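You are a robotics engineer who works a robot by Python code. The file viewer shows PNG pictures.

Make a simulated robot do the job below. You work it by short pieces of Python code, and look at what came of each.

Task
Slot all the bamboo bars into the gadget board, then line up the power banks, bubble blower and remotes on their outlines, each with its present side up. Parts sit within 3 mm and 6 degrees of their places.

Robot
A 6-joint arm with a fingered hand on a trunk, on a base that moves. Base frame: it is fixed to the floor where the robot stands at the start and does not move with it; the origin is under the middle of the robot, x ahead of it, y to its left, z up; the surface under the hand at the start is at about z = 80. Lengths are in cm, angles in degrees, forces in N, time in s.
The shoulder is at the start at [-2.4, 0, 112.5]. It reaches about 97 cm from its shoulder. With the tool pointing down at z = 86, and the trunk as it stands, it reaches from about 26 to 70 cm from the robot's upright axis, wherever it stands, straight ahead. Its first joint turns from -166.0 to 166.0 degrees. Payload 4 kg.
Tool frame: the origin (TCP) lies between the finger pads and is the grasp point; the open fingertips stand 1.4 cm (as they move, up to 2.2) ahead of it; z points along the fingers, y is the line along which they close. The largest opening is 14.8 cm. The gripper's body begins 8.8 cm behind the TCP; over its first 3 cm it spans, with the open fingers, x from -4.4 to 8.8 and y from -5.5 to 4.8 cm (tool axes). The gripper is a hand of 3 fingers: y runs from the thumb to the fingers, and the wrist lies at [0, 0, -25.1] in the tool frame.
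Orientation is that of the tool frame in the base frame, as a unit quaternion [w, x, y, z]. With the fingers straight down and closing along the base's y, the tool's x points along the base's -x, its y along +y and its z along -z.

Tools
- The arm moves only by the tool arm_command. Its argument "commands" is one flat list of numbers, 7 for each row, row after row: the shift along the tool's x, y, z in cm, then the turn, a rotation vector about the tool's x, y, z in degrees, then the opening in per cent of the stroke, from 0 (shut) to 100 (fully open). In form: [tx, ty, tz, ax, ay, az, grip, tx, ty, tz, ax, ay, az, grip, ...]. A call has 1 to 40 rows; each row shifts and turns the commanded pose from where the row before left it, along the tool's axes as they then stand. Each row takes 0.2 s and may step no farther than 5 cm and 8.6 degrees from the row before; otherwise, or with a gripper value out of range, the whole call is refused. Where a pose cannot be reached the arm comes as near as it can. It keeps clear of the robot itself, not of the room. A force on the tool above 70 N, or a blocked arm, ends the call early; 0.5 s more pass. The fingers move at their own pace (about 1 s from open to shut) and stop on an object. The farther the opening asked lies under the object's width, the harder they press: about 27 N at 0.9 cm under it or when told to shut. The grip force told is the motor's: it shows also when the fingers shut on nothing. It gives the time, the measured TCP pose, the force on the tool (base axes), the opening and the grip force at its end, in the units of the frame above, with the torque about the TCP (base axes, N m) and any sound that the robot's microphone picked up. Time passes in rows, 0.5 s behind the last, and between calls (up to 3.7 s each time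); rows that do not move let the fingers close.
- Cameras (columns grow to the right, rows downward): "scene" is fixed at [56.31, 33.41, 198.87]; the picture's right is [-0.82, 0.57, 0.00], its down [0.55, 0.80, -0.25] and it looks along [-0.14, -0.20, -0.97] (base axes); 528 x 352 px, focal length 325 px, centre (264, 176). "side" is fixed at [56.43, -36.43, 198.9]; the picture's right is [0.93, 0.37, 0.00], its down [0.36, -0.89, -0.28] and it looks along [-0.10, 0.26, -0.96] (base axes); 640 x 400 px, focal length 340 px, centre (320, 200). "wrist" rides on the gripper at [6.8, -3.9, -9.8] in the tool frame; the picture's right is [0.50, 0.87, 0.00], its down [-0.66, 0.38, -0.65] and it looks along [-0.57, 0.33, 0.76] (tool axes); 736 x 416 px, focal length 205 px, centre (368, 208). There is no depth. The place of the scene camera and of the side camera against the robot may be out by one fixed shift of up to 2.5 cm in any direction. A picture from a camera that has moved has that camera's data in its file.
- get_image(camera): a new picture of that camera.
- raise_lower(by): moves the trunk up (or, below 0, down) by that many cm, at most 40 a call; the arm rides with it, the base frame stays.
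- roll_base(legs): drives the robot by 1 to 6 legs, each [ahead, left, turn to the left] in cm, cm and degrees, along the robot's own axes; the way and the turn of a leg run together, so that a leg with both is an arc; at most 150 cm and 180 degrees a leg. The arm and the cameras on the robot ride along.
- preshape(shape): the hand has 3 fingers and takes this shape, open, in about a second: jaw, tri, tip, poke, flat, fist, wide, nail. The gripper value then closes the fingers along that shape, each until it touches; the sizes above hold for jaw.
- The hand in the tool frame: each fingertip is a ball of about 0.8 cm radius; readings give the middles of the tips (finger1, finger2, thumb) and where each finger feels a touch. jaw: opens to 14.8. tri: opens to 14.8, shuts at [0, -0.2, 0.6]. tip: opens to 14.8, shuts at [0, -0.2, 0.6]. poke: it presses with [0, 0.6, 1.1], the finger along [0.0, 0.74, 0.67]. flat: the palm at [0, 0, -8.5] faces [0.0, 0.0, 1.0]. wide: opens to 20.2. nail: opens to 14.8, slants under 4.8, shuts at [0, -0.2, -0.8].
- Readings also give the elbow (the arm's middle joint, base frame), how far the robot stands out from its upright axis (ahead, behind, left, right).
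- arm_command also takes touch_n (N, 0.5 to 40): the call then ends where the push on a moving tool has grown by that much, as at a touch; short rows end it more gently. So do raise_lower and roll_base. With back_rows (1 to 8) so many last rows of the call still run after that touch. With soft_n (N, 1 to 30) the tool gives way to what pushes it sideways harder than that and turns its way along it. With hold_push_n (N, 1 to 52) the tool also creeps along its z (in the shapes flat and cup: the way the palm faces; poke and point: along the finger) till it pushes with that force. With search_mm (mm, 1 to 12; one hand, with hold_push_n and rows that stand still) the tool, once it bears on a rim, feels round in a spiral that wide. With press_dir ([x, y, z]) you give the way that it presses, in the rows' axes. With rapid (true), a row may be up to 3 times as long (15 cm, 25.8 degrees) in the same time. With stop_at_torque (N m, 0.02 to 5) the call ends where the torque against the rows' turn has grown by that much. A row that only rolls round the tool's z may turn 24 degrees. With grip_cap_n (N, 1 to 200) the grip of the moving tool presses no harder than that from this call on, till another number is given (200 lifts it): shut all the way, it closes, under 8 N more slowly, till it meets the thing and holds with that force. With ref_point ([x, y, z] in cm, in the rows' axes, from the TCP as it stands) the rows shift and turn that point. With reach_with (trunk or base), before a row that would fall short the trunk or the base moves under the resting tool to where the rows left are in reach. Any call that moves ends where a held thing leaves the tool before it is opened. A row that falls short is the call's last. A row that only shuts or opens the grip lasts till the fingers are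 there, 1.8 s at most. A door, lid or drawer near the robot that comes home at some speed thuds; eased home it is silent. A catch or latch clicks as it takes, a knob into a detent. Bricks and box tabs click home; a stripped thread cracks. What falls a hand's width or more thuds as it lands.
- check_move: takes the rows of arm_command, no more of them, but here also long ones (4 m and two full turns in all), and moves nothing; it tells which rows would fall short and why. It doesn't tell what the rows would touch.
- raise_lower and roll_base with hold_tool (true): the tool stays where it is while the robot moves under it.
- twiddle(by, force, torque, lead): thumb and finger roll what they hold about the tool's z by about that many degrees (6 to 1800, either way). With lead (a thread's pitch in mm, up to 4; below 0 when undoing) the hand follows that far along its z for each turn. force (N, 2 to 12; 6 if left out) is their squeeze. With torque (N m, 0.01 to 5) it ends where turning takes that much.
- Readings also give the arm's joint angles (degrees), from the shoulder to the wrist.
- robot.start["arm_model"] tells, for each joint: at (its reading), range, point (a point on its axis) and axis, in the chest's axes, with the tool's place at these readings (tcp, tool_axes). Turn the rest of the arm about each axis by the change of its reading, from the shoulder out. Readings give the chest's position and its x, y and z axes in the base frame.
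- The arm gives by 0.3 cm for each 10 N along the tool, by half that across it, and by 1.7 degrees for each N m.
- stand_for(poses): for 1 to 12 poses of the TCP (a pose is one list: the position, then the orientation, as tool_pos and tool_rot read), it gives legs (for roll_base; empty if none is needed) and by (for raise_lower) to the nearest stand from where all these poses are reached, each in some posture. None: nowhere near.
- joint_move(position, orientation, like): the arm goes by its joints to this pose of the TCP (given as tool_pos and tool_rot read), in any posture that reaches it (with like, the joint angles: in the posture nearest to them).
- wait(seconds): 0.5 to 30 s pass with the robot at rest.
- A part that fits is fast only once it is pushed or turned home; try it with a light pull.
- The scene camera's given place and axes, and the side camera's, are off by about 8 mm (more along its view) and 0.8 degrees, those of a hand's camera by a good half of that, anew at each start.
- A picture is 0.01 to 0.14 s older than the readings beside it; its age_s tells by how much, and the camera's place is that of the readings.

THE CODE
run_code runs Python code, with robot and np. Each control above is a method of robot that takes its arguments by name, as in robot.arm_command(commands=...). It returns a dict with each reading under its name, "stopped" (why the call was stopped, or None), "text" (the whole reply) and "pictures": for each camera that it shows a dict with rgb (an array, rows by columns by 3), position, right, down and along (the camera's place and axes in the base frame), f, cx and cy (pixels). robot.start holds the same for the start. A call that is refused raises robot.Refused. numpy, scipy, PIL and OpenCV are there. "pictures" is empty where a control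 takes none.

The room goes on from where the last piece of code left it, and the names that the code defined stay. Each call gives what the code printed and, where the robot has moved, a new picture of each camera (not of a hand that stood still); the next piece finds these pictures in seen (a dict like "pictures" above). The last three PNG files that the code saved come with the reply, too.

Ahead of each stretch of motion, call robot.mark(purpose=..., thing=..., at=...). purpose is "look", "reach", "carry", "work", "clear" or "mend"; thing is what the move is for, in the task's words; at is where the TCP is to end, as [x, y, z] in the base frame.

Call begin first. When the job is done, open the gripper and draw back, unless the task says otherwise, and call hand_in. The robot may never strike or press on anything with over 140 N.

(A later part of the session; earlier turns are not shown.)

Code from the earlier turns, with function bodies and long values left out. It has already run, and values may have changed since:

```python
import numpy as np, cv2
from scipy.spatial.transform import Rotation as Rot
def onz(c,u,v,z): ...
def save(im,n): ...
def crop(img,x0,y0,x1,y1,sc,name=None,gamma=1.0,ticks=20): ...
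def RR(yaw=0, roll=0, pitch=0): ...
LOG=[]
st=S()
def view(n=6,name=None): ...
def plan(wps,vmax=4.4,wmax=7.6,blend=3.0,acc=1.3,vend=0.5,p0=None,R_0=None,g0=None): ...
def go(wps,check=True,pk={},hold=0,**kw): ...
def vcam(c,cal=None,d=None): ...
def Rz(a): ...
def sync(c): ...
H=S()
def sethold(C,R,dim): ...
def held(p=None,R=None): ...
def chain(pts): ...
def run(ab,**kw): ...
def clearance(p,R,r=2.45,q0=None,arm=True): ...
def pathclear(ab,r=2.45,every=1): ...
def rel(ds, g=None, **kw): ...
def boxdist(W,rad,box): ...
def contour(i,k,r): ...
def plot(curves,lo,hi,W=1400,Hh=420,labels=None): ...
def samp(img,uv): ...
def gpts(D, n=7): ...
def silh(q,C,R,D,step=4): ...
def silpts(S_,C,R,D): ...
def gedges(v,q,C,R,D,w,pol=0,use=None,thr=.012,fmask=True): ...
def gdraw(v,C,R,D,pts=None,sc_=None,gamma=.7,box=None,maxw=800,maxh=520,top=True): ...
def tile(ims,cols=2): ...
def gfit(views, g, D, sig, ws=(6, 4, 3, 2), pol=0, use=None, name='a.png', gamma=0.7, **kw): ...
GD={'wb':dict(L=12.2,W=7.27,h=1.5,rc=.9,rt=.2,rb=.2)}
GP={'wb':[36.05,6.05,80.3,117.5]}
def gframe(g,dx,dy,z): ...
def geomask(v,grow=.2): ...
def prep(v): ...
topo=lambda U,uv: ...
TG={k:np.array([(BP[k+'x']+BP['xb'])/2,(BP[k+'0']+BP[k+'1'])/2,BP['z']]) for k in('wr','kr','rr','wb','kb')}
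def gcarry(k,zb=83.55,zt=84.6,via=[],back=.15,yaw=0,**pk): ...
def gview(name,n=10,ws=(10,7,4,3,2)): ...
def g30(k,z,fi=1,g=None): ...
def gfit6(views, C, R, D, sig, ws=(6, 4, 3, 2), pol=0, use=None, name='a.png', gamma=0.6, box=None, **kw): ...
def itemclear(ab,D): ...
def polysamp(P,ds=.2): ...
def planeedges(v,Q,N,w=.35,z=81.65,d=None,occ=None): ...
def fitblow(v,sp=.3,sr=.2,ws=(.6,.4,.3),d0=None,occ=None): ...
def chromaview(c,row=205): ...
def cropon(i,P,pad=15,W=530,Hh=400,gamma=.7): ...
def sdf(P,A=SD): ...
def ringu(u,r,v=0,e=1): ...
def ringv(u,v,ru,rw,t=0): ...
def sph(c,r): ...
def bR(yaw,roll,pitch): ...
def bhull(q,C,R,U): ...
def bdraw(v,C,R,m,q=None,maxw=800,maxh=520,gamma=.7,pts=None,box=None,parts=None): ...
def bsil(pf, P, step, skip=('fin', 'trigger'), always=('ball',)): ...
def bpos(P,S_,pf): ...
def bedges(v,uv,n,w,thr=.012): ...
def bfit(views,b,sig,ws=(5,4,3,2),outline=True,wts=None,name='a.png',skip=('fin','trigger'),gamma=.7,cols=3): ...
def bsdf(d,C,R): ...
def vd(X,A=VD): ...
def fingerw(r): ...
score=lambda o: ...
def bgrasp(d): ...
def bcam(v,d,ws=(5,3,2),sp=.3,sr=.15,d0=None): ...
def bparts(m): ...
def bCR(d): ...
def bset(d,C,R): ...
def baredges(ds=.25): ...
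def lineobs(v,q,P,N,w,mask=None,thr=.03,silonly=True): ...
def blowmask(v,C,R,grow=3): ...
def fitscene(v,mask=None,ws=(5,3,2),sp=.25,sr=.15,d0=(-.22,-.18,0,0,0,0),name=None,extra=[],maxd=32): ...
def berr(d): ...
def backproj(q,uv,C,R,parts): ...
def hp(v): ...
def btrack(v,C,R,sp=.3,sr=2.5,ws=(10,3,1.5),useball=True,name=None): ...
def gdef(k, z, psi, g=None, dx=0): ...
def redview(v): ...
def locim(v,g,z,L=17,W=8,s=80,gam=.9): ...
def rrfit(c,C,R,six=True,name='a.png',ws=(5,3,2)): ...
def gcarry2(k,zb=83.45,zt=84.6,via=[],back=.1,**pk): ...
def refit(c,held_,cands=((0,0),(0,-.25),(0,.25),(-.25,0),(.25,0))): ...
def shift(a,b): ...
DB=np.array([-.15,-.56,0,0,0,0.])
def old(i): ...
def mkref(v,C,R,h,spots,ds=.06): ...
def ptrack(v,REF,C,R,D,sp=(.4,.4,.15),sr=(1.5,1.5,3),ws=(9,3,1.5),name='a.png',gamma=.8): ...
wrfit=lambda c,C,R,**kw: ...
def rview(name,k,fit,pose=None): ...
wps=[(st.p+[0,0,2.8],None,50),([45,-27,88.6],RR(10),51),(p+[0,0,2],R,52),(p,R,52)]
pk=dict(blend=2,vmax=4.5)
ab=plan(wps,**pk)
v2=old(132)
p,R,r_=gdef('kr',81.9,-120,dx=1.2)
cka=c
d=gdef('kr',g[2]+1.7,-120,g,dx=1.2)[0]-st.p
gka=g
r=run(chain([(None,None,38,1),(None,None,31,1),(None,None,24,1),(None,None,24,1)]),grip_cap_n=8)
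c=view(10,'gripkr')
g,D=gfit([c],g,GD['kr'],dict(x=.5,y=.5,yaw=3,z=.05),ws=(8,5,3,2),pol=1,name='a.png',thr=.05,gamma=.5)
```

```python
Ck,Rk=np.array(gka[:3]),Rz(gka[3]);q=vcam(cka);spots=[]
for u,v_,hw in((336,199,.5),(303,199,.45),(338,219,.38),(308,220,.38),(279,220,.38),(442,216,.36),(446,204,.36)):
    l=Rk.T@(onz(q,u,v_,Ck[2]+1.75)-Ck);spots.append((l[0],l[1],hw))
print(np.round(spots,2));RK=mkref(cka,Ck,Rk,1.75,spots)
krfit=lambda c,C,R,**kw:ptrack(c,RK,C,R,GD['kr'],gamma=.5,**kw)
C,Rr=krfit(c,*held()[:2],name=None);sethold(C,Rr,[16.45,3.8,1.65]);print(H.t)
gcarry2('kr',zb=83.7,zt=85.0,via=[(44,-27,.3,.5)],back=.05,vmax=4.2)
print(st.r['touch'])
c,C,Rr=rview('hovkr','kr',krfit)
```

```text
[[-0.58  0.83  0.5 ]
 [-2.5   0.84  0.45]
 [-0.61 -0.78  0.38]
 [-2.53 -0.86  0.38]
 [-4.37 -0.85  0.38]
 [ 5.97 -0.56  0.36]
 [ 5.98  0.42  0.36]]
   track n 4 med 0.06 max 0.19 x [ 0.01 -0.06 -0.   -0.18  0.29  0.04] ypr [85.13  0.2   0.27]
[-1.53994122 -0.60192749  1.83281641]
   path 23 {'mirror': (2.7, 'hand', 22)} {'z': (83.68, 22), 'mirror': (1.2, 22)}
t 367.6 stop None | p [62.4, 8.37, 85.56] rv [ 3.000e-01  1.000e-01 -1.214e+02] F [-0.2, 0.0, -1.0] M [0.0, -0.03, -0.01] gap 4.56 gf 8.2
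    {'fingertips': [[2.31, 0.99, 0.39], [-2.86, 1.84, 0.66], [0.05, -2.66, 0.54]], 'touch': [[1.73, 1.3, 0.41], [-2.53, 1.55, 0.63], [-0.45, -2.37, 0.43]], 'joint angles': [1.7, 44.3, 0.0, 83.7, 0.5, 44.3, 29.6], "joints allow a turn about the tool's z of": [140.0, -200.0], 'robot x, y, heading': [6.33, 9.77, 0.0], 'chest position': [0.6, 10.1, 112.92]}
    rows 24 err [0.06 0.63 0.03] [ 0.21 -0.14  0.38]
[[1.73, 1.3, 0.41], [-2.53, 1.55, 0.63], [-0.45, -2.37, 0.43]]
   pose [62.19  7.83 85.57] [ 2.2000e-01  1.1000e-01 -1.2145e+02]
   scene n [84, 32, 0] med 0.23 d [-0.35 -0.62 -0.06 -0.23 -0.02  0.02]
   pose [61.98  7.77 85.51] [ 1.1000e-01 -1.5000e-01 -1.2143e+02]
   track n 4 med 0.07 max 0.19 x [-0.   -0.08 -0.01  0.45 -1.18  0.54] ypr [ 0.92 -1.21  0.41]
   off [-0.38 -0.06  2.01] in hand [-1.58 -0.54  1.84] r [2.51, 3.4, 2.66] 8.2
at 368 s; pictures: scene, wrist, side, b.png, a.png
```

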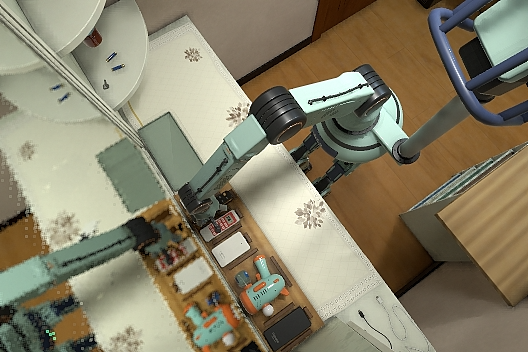

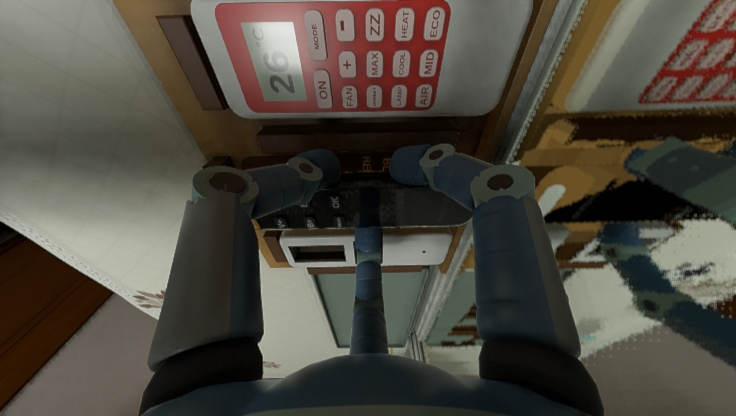

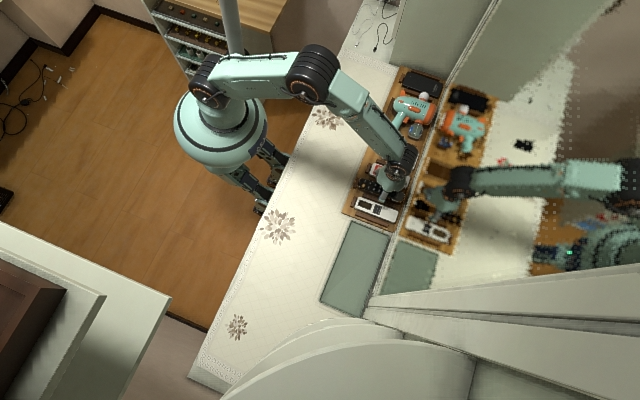

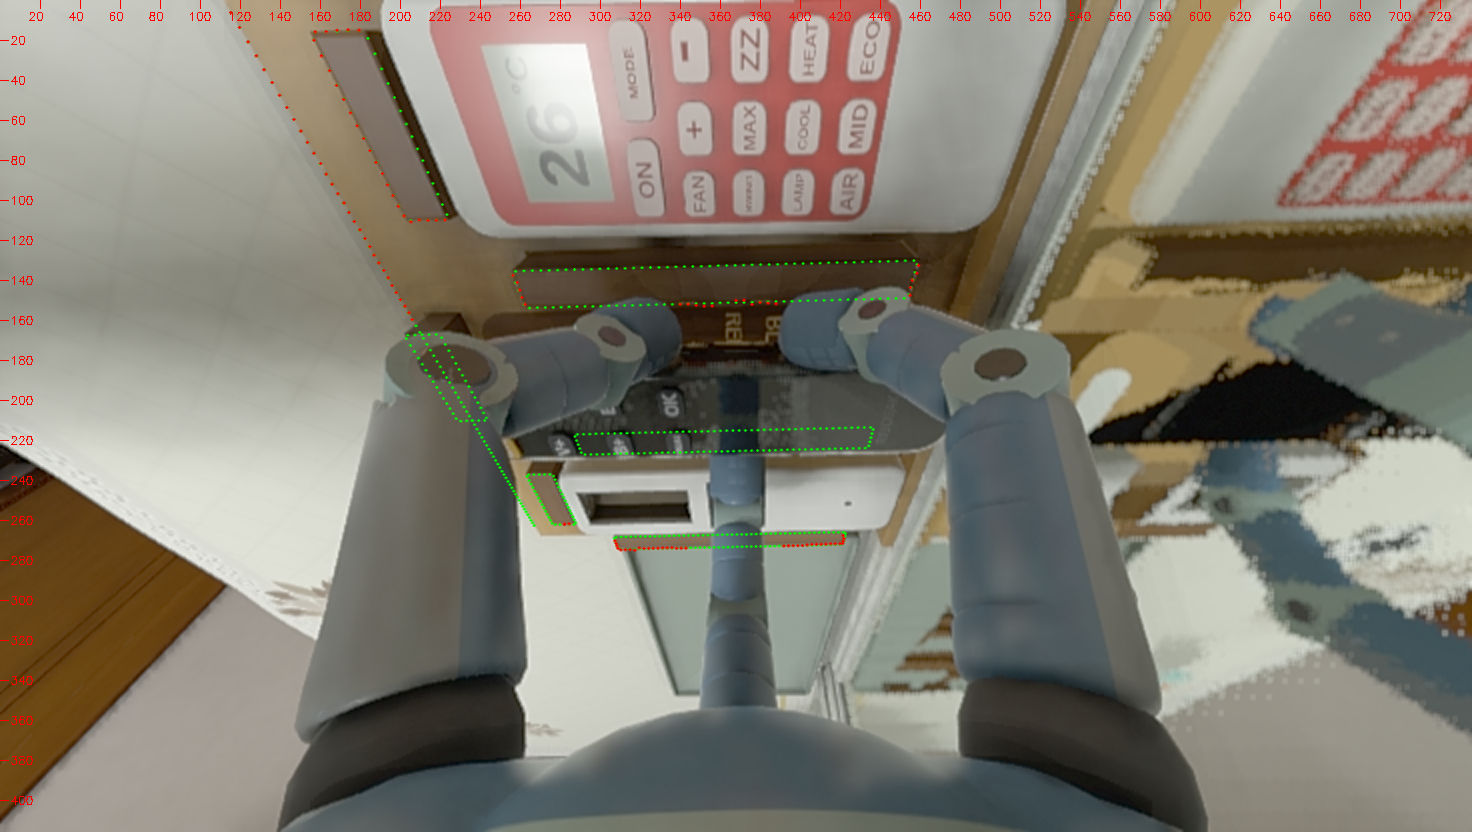

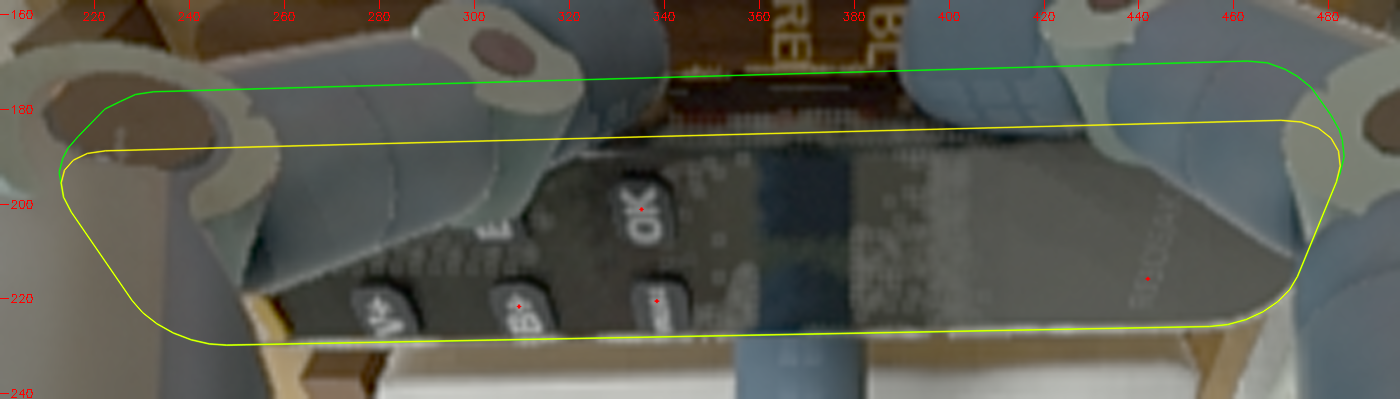

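```python
Cw,Rw=wrfit(c,np.array(GP['wr'][:3])-[0,0,.1],Rz(GP['wr'][3]),name=None,sp=(.4,.4,.02),sr=(.1,.1,2),ws=(5,3,1.5));print('white',Cw-TG['wr'])
Cr,Rr2=rrfit(c,np.array(GP['rr'][:3])-[0,0,.1],Rz(GP['rr'][3]),False,name=None);print('red',Cr-TG['rr'])
sethold(C,Rr,[16.45,3.8,1.65])
yw=Rot.from_matrix(Rr).as_euler('ZYX',degrees=True)[0];Rt=Rz(-yw)@st.R;Cm=st.R.T@(C+Rr@[0,0,.8]-st.p)
pt=TG['kr']-Rt@Cm;pt[2]=84.9;print(pt-st.p)
robot.mark(purpose='carry',thing='black remote',at=pt.round(1).tolist())
r=run(chain([(pt+[-.05,0,.25],Rt,None,2),(pt,Rt,None,1)]),touch_n=3.5)
c,C,Rr=rview('lowkr','kr',krfit)
```

```text
track n 4 med 0.2 max 0.47 x [-0.    0.09 -0.01 -0.   -0.01  0.06] ypr [-0.14 -0.01 -0.  ]
white [-0.15551671  0.13337473 -0.1104911 ]
  n [105] med [0.07] {'x': 60.76, 'y': 13.97, 'z': 83.3, 'rz': -0.01} ypr [-0.66  0.    0.  ]
red [-0.0783643  -0.01677199 -0.0974351 ]
[ 0.39519973  0.04057655 -0.60769078]
t 368.7 stop None | p [62.81, 8.44, 85.07] rv [ 3.000e-01  1.000e-01 -1.225e+02] F [0.0, -0.1, -0.9] M [0.04, -0.02, -0.02] gap 4.57 gf 7.9
    {'fingertips': [[2.31, 0.99, 0.39], [-2.86, 1.84, 0.66], [0.05, -2.66, 0.54]], 'touch': [[1.82, 1.31, 0.48], [-2.45, 1.48, 0.59], [-0.44, -2.36, 0.52]], 'joint angles': [1.7, 45.4, 0.0, 82.5, 0.5, 44.3, 30.6], "joints allow a turn about the tool's z of": [140.0, -200.0], 'robot x, y, heading': [6.33, 9.77, 0.0], 'chest position': [0.61, 10.1, 112.92]}
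    rows 3 err [0.43 0.63 0.17]
   pose [62.62  7.85 85.  ] [   0.24    0.2  -122.53]
   scene n [79, 32, 0] med 0.22 d [-0.32 -0.61 -0.12 -0.22 -0.02  0.09]
   pose [62.45  7.8  84.88] [ 1.4000e-01 -5.0000e-02 -1.2245e+02]
   track n 4 med 0.01 max 0.2 x [ 0.01 -0.   -0.01  0.02 -0.11  0.23] ypr [ 0.13 -1.3   0.52]
   off [ 0.07 -0.    1.38] in hand [-1.58 -0.53  1.85] r [2.51, 3.4, 2.66] 7.9
at 369 s; pictures: scene, wrist, side, b.png, a.png
```

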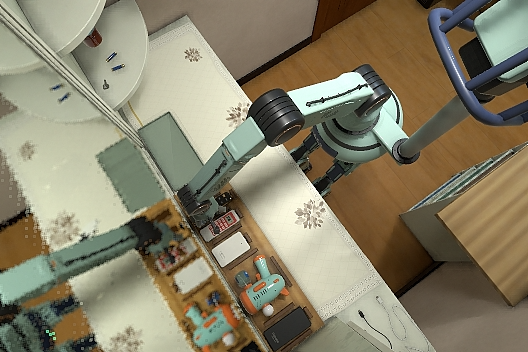

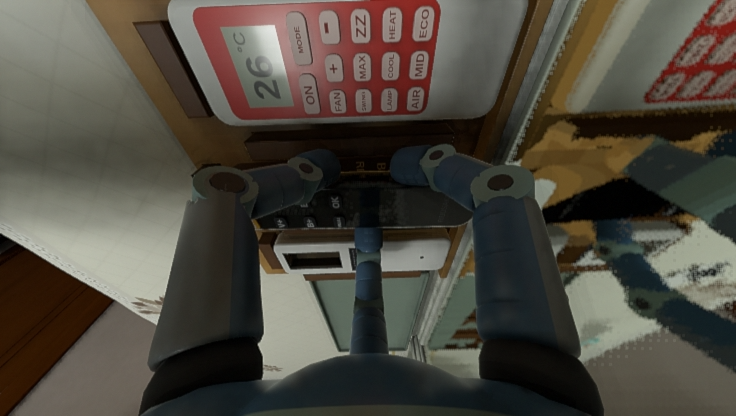

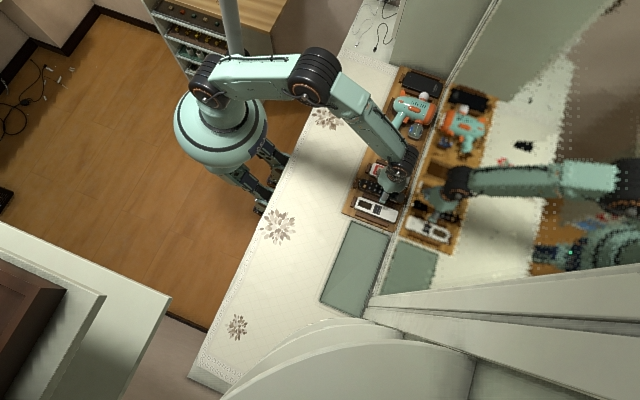

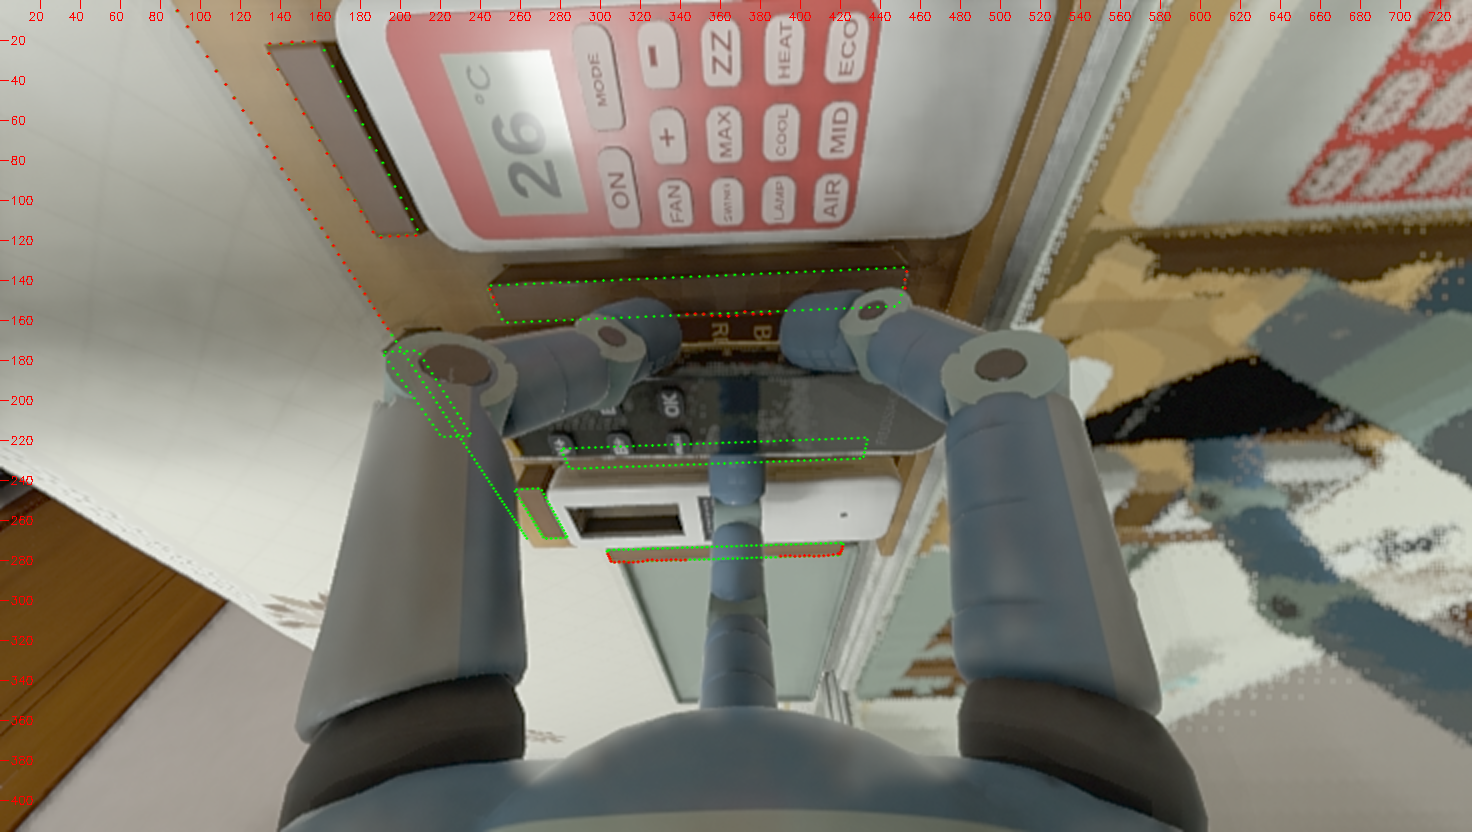

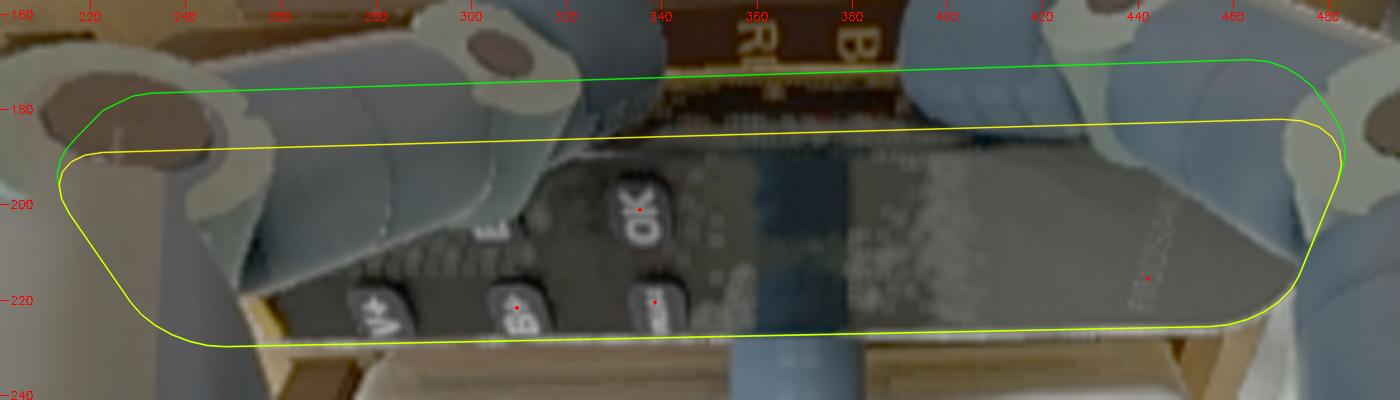

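```python
sethold(C,Rr,[16.45,3.8,1.65])
robot.mark(purpose='clear',thing='black remote',at=st.p.round(1).tolist())
r=run(chain([(None,None,44,1),(None,None,44,1)]))
c,C,Rr=rview('relkr','kr',krfit,pose=(TG['kr'].copy(),np.eye(3)))
save(locim(c,[*TG['kr'][:2],0,0],83.1,W=9,L=20,s=75,gam=.5),'c.png')
```

```text
t 370.0 stop None | p [62.81, 8.44, 85.1] rv [ 3.000e-01  1.000e-01 -1.225e+02] F [-0.3, 0.1, 0.7] M [0.02, 0.03, 0.03] gap 6.55 gf 0.1
    {'mean force': [-0.07, -0.03, -0.6], 'fingertips': [[3.56, 2.0, 0.64], [-3.52, 2.11, 0.59], [-0.07, -3.98, 0.66]], 'joint angles': [1.7, 45.4, 0.0, 82.5, 0.5, 44.3, 30.6], "joints allow a turn about the tool's z of": [140.0, -200.0], 'robot x, y, heading': [6.33, 9.77, 0.0], 'chest position': [0.61, 10.1, 112.92]}
    rows 2 err [0.36 0.64 0.22]
   pose [62.62  7.86 85.03] [   0.24    0.19 -122.52]
   scene n [131, 28, 0] med 0.18 d [-0.3  -0.63 -0.1  -0.14 -0.02  0.02]
   pose [62.47  7.79 84.94] [ 1.8000e-01  3.0000e-02 -1.2251e+02]
   track n 7 med 0.12 max 0.38 x [ 0.23 -0.01 -0.11  0.28  0.19 -0.89] ypr [-0.89  0.19  0.28]
   off [ 0.23 -0.01 -0.11] in hand [-1.53 -0.45  3.39] r [4.08, 4.1, 3.98] 0.1
at 370 s; pictures: scene, wrist, side, b.png, a.png, c.png
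```

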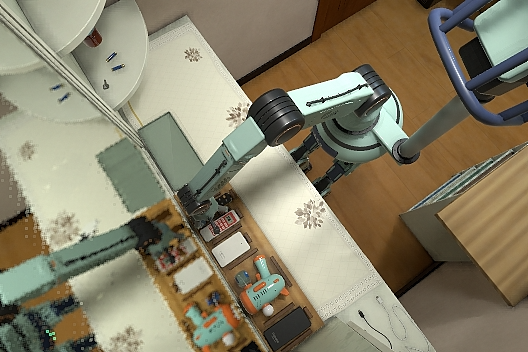

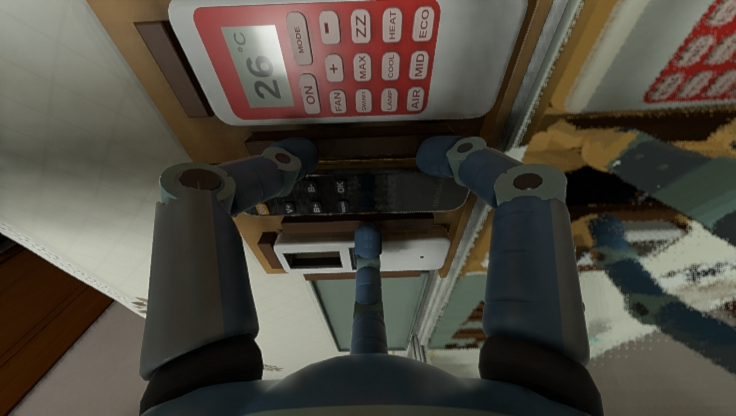

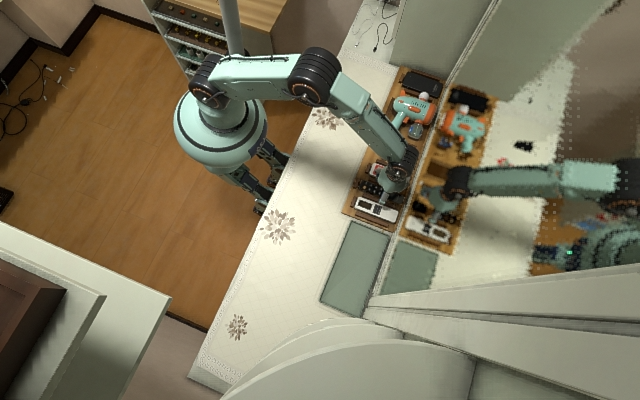

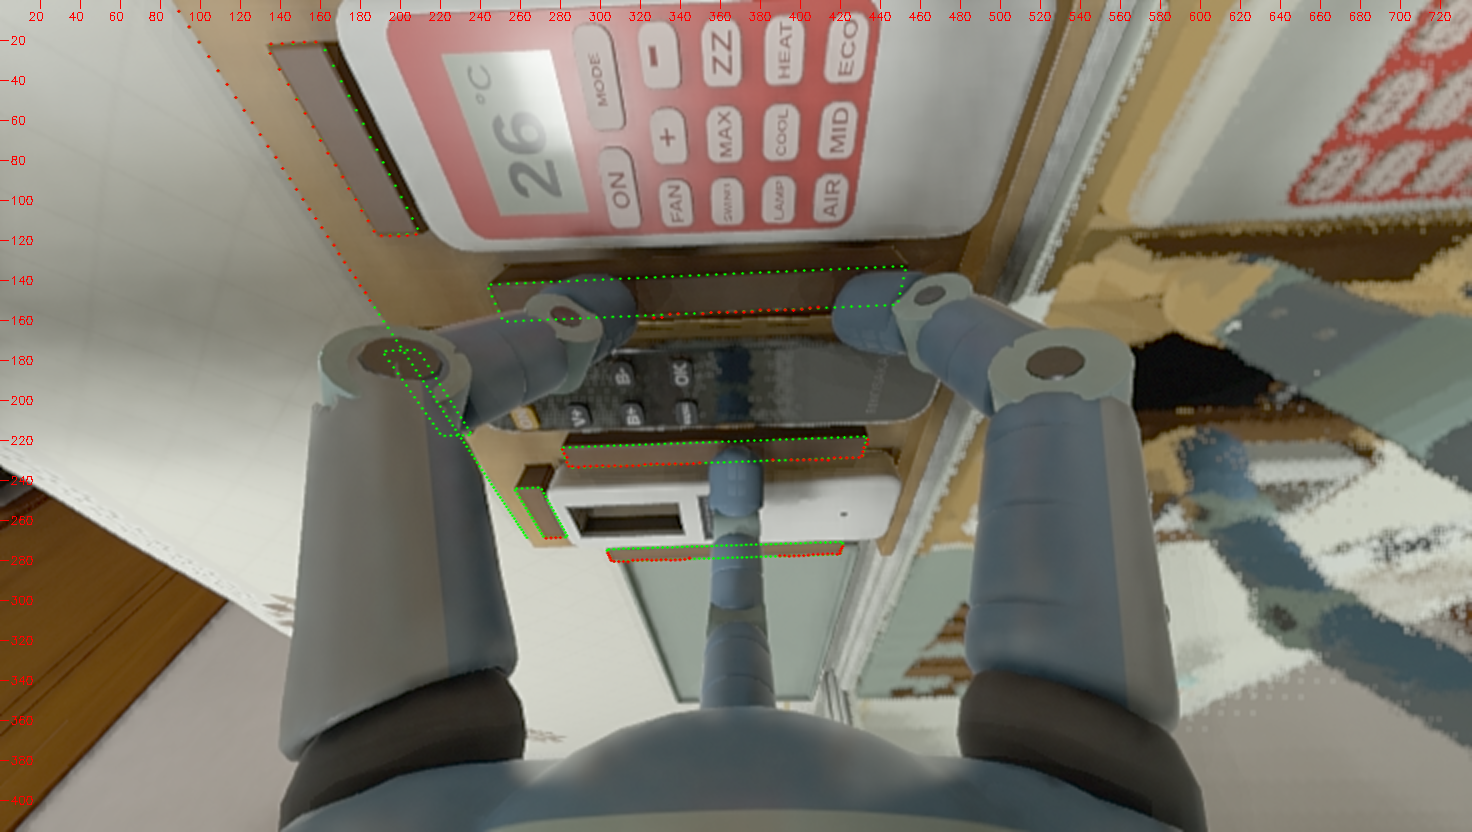

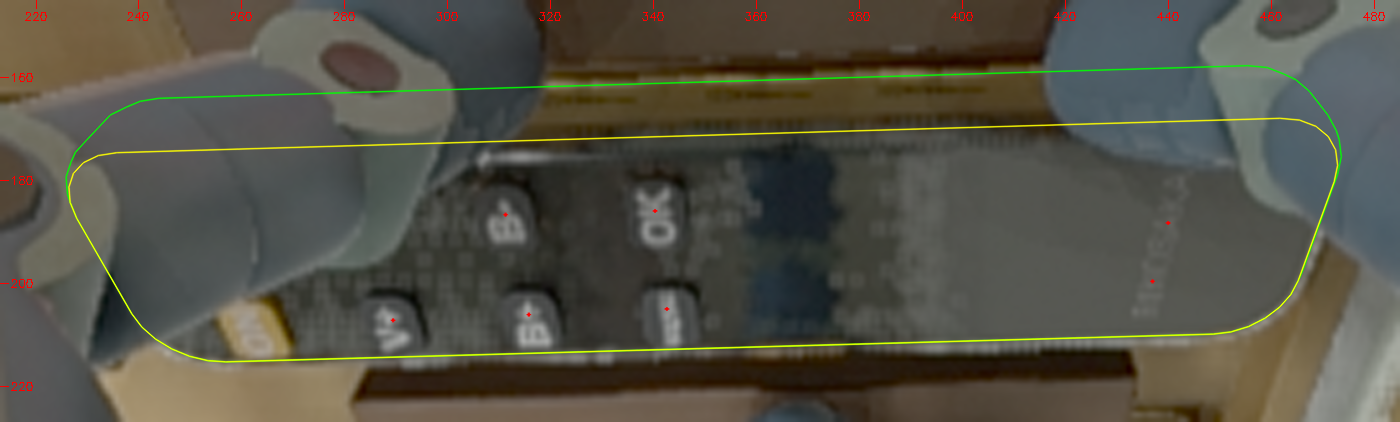

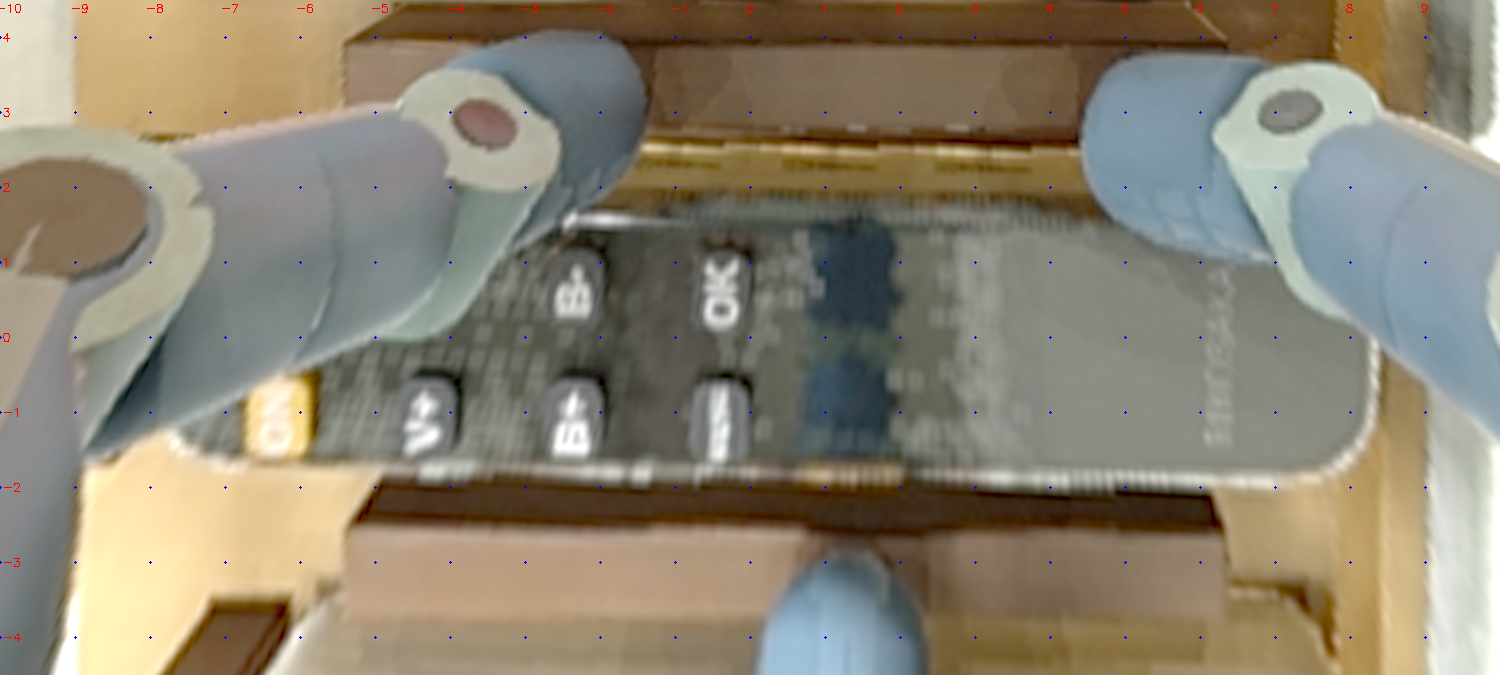

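```python
Ck0=C.copy();top=C[2]+1.65
pn=np.array([64.2,6.73,top+1.75]);print(pn,clearance(pn,st.R,.85)[0])
robot.mark(purpose='mend',thing='black remote',at=(pn-[.27,0,0]).round(1).tolist())
r=run(chain([(st.p+[.4,-.2,.75],None,34,1),(pn+[-.3,.2,.9],None,14,1),(pn+[0,0,.7],None,0,1),(pn+[0,0,.35],None,0,1),(pn+[0,0,.1],None,0,1),(pn+[0,0,-.15],None,0,1),(pn+[0,0,-.35],None,0,1)]),touch_n=2.5,grip_cap_n=8)
print(r['contact_force'],r.get('touch'))
c,C,Rr=rview('presskr','kr',krfit,pose=(Ck0,Rr))
```

```text
[64.2         6.73       84.94034424] {'mirror': (1.3, 'wrist')}
t 372.4 stop stopped in row 7: the force on the tool changed by as much as was asked; the commanded pose now lies on the row's line, as far along as the tool got | p [64.61, 7.35, 85.23] rv [ 3.000e-01  1.000e-01 -1.225e+02] F [0.6, -1.0, 2.7] M [0.01, 0.02, -0.01] gap 0.0 gf 2.8
    {'fingertips': [[0.71, 0.37, 0.73], [-0.57, 0.34, 0.68], [0.02, -0.67, 0.69]], 'joint angles': [2.7, 47.6, 0.0, 77.2, 0.6, 47.3, 29.6], "joints allow a turn about the tool's z of": [140.0, -200.0], 'robot x, y, heading': [6.33, 9.77, 0.0], 'chest position': [0.59, 10.1, 112.92], 'stopped in row 7': "the force on the tool changed by as much as was asked; the commanded pose now lies on the row's line, as far along as the tool got"}
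    rows 7 err [0.41 0.62 0.64]
[0.6, -1.0, 2.7] None
   pose [64.46  6.84 85.23] [ 2.100e-01  4.000e-02 -1.225e+02]
   scene n [133, 31, 0] med 0.23 d [-0.33 -0.79 -0.11 -0.08  0.07  0.01]
   pose [64.29  6.6  85.12] [ 8.0000e-02 -0.0000e+00 -1.2249e+02]
Traceback (most recent call last):
  File "code278", line 5, in <lambda>
    krfit=lambda c,C,R,**kw:ptrack(c,RK,C,R,GD['kr'],gamma=.5,**kw)
                            ~~~~~~^^^^^^^^^^^^^^^^^^^^^^^^^^^^^^^^^
  File "code270", line 18, in ptrack
    x=least_squares(lambda x:np.r_[rob(r1(x)/.4),x/np.r_[sp,sr]],x,x_scale=.05).x
      ~~~~~~~~~~~~~^^^^^^^^^^^^^^^^^^^^^^^^^^^^^^^^^^^^^^^^^^^^^^^^^^^^^^^^^^^^
  File "code270", line 18, in <lambda>
    x=least_squares(lambda x:np.r_[rob(r1(x)/.4),x/np.r_[sp,sr]],x,x_scale=.05).x
                                       ~~^^^
  File "code270", line 17, in <lambda>
    Us=np.array(Us);ms=np.array(ms);r1=lambda x:(proj(q,un(x)[0]+Us@un(x)[1].T)-ms).ravel()
                                                                 ~~^~~~~~~~~~~
ValueError: matmul: Input operand 1 has a mismatch in its core dimension 0, with gufunc signature (n?,k),(k,m?)->(n?,m?) (size 3 is different from 0)
at 372 s; pictures: scene, wrist, side, b.png
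```

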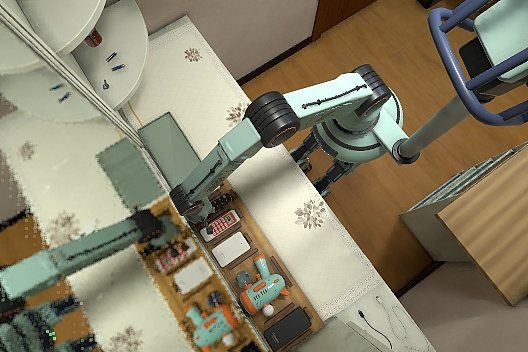

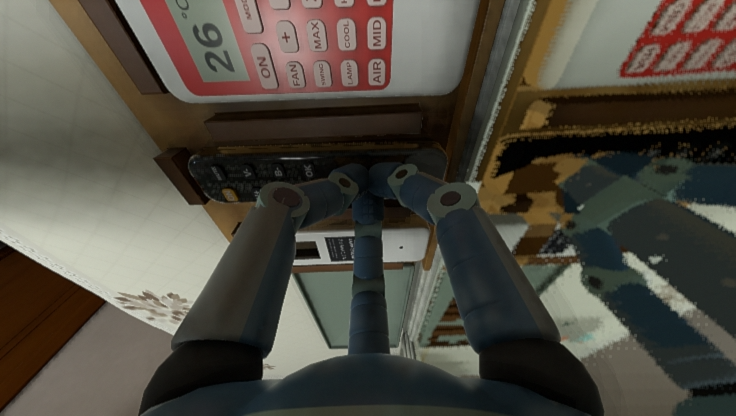

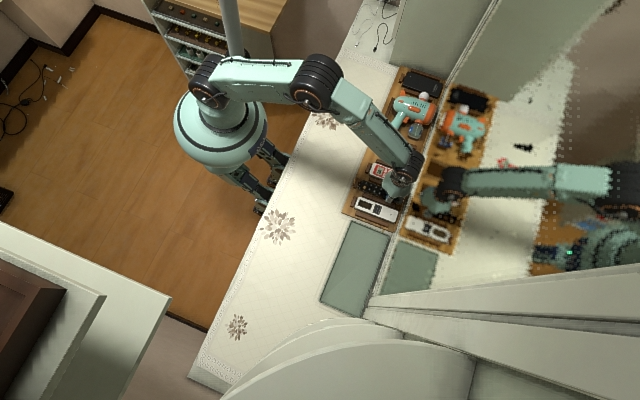

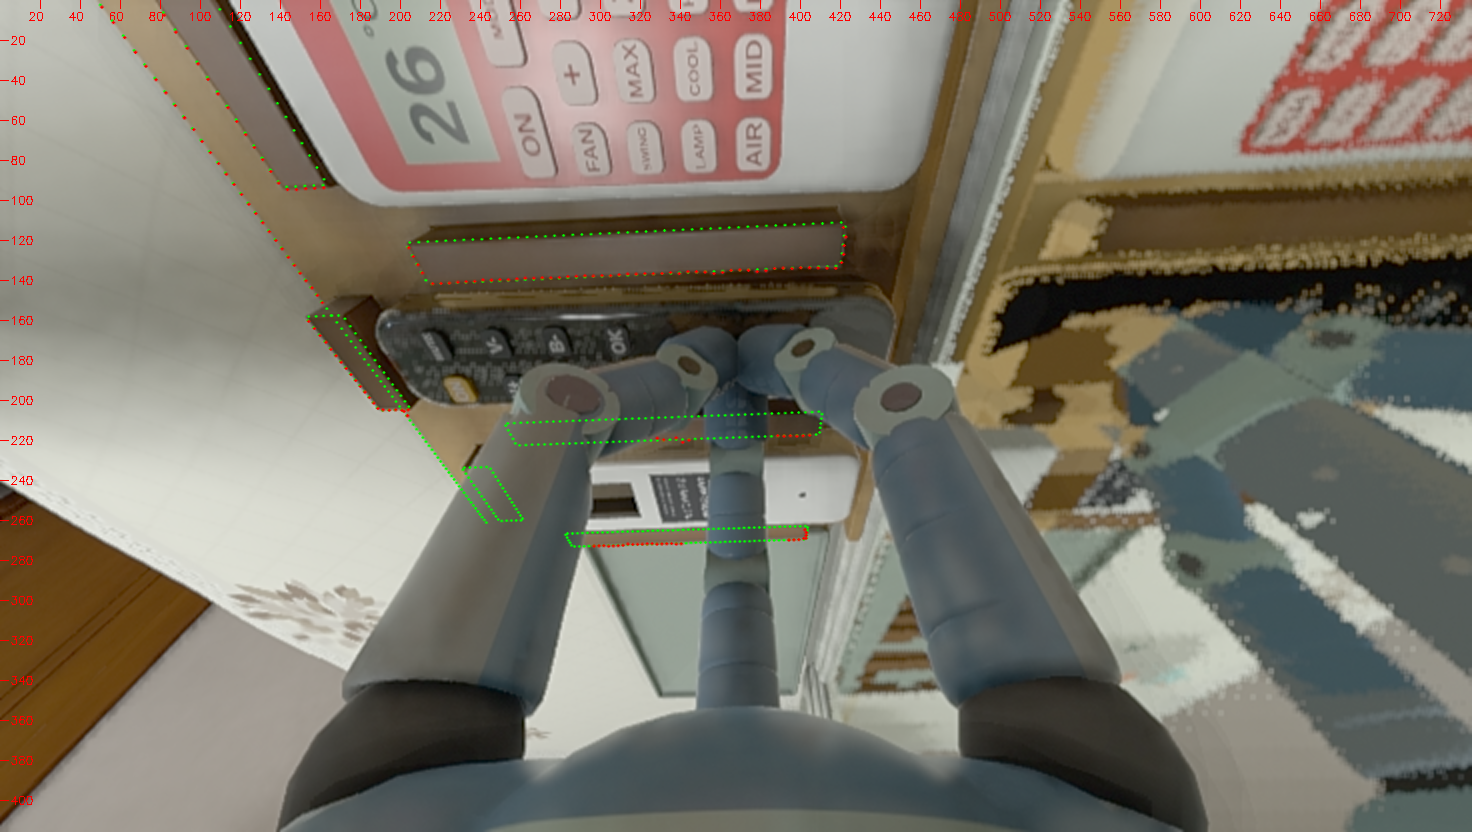

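```python
c=LOG[-1];cpk=c;print(c['name'])
save(np.vstack([locim(c,[*TG['kr'][:2],0,0],z,W=7,L=21,s=75,gam=.5) for z in(83.0,)]+[locim(LOG[-2],[*TG['kr'][:2],0,0],83.0,W=7,L=21,s=75,gam=.5)]),'a.png')
save(np.vstack([gdraw(c,TG['kr']+[dx,0,-.1],Rz(-.9),GD['kr'],box=(140,125,480,225),maxw=1500,gamma=.5) for dx in(0,.25)]),'b.png')
Cr,Rr2=rrfit(c,np.array(GP['rr'][:3])-[0,0,.1],Rz(GP['rr'][3]),False,name=None);print('red',Cr-TG['rr'])
```

```text
presskr
  n [97] med [0.05] {'x': 60.78, 'y': 13.89, 'z': 83.3, 'rz': -0.06} ypr [-0.71  0.    0.  ]
red [-0.05752431 -0.09261971 -0.10449973]
at 372 s; pictures: a.png, b.png
```

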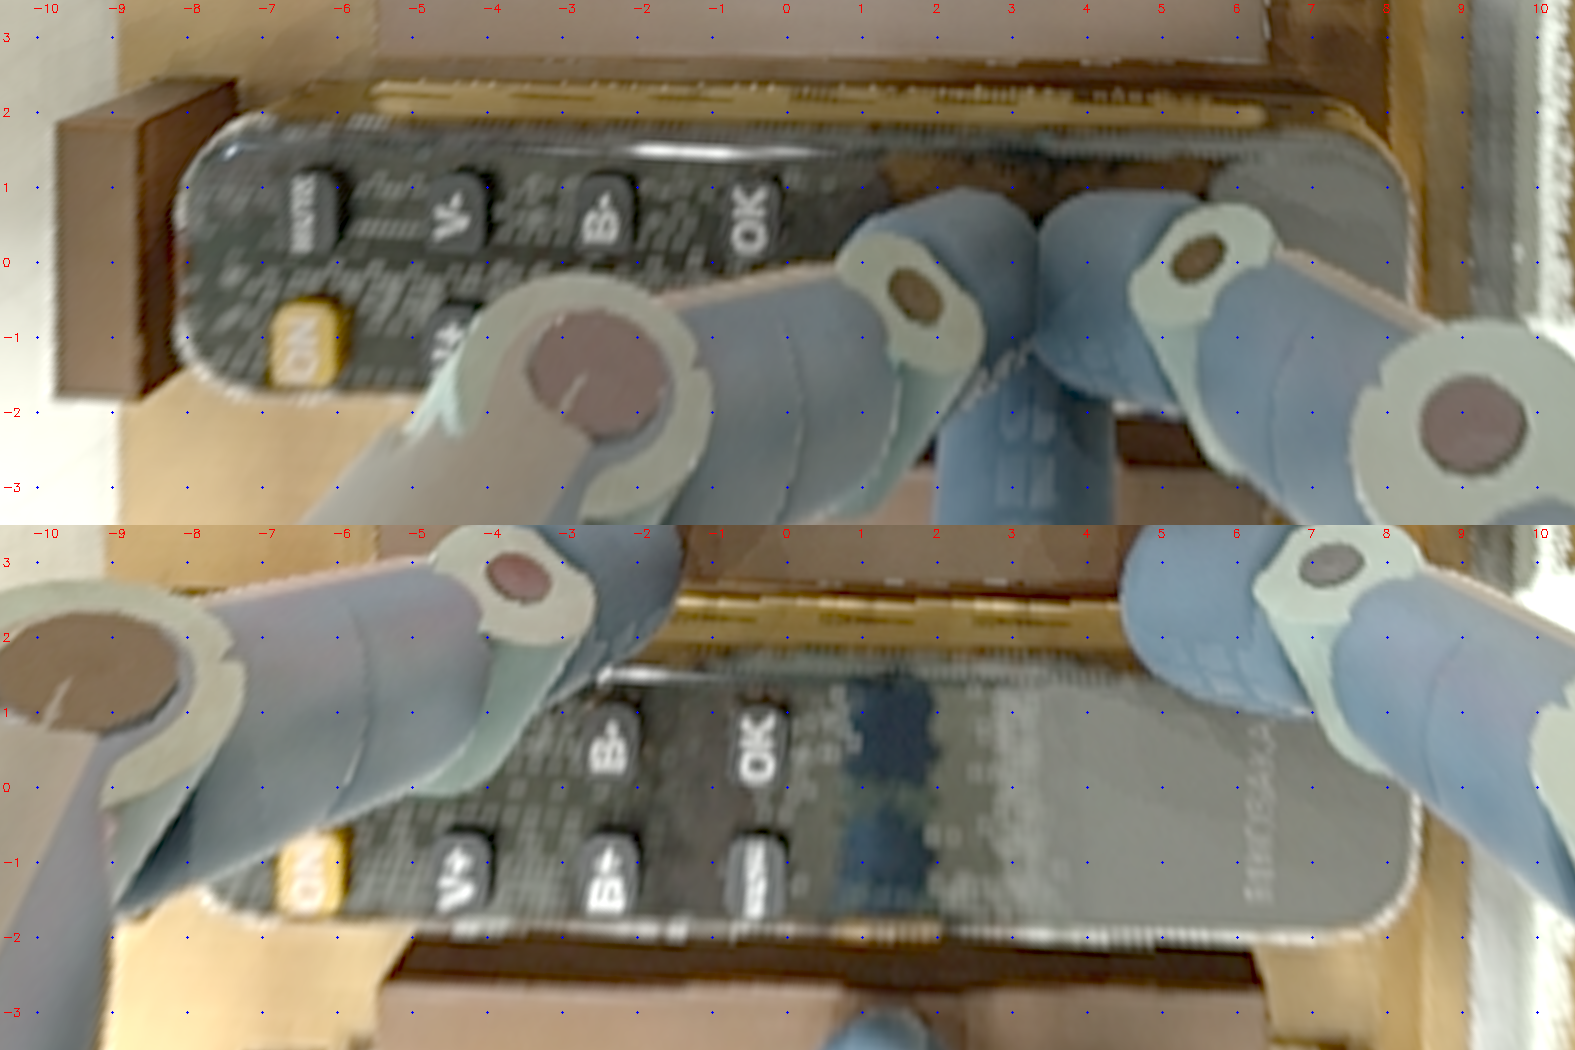

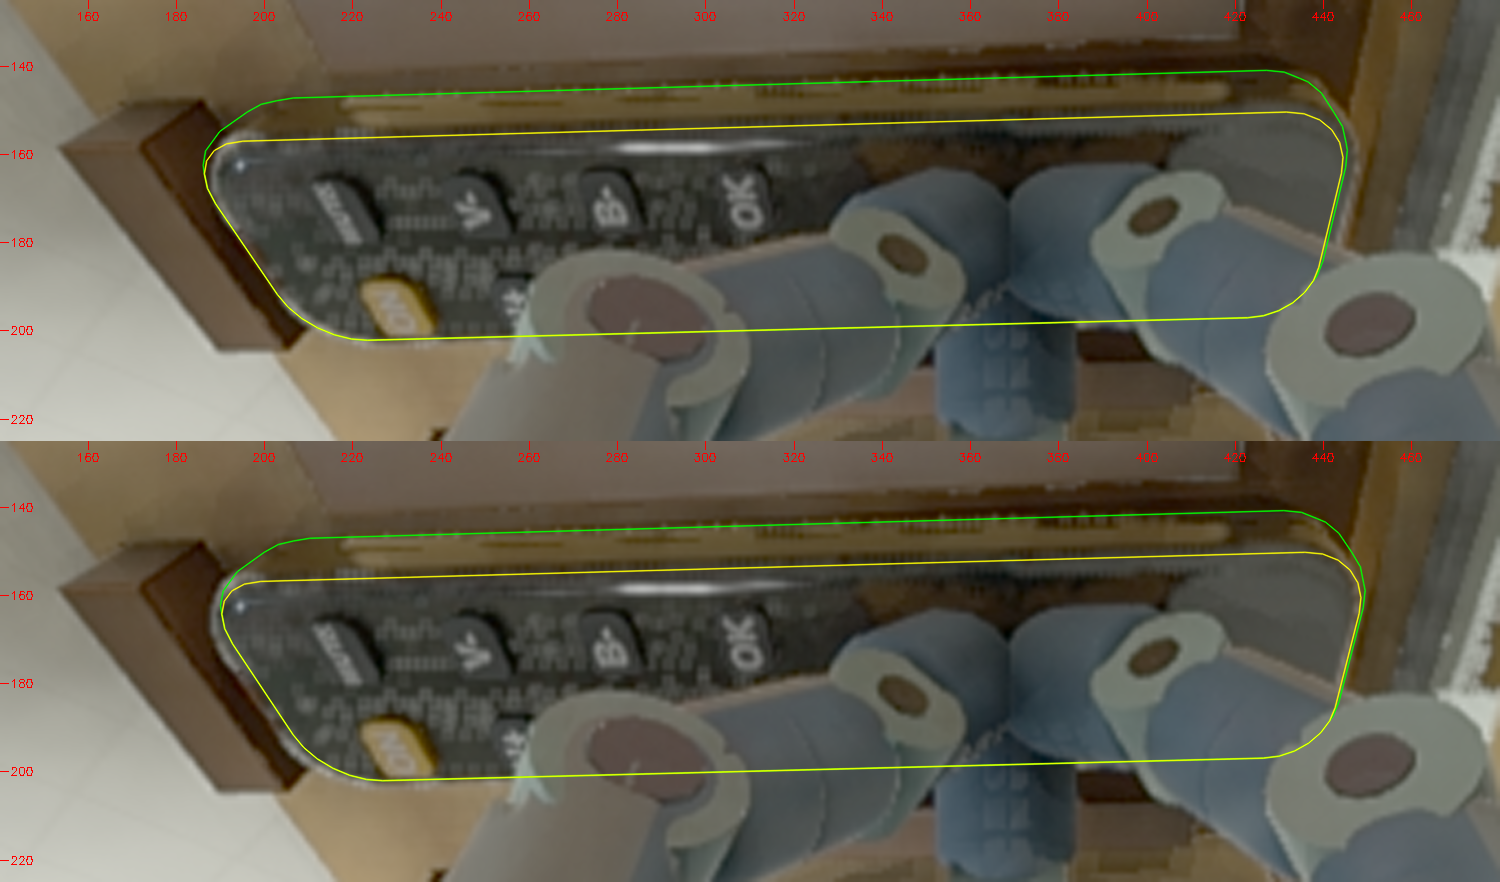

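```python
Ck1=TG['kr']+[.14,-.03,-.1];Rk1=Rz(-.9)
RK2=mkref(cpk,Ck1,Rk1,1.75,[(-6.5,.8,.5),(-6.5,-.85,.5),(-4.45,.8,.45),(-2.55,.85,.45),(-.6,.9,.38)])
krfit2=lambda c,C,R,**kw:ptrack(c,RK2,C,R,GD['kr'],gamma=.5,sp=(.4,.4,.03),sr=(.2,.2,2),ws=(7,3,1.5),**kw)
r=rel([[0,0,-.06],[-.11,0,-.06],[-.22,0,-.06]])
print(r['contact_force'])
c,C,Rr=rview('dragkr','kr',krfit2,pose=(Ck1-[.15,0,0],Rk1))
Cr,Rr2=rrfit(c,np.array(GP['rr'][:3])-[0,0,.1],Rz(GP['rr'][3]),False,name=None);print('red',Cr-TG['rr'])
```

```text
t 374.1 stop None | p [64.4, 7.42, 85.12] rv [ 3.000e-01  1.000e-01 -1.225e+02] F [-1.0, -0.4, -0.7] M [-0.05, 0.0, 0.01] gap 6.62 gf 0.1
    {'fingertips': [[3.63, 2.1, 0.6], [-3.46, 2.08, 0.64], [-0.01, -4.13, 0.62]], 'joint angles': [2.7, 47.4, 0.0, 78.0, 0.7, 46.9, 29.5], "joints allow a turn about the tool's z of": [140.0, -200.0], 'robot x, y, heading': [6.33, 9.77, 0.0], 'chest position': [0.61, 10.1, 112.92]}
    rows 3 err [0.33 0.82 0.06]
[-1.0, -0.4, -0.7]
   pose [64.18  6.8  85.15] [ 2.3000e-01  5.0000e-02 -1.2244e+02]
   scene n [137, 29, 0] med 0.24 d [-0.25 -0.69 -0.07 -0.07 -0.03 -0.1 ]
   pose [64.08  6.68 85.08] [ 2.2000e-01 -4.0000e-02 -1.2255e+02]
Traceback (most recent call last):
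  File "code283", line 3, in <lambda>
    krfit2=lambda c,C,R,**kw:ptrack(c,RK2,C,R,GD['kr'],gamma=.5,sp=(.4,.4,.03),sr=(.2,.2,2),ws=(7,3,1.5),**kw)
                             ~~~~~~^^^^^^^^^^^^^^^^^^^^^^^^^^^^^^^^^^^^^^^^^^^^^^^^^^^^^^^^^^^^^^^^^^^^^^^^^^^
  File "code270", line 18, in ptrack
    x=least_squares(lambda x:np.r_[rob(r1(x)/.4),x/np.r_[sp,sr]],x,x_scale=.05).x
      ~~~~~~~~~~~~~^^^^^^^^^^^^^^^^^^^^^^^^^^^^^^^^^^^^^^^^^^^^^^^^^^^^^^^^^^^^
  File "code270", line 18, in <lambda>
    x=least_squares(lambda x:np.r_[rob(r1(x)/.4),x/np.r_[sp,sr]],x,x_scale=.05).x
                                       ~~^^^
  File "code270", line 17, in <lambda>
    Us=np.array(Us);ms=np.array(ms);r1=lambda x:(proj(q,un(x)[0]+Us@un(x)[1].T)-ms).ravel()
                                                                 ~~^~~~~~~~~~~
ValueError: matmul: Input operand 1 has a mismatch in its core dimension 0, with gufunc signature (n?,k),(k,m?)->(n?,m?) (size 3 is different from 0)
at 374 s; pictures: scene, wrist, side, b.png
```

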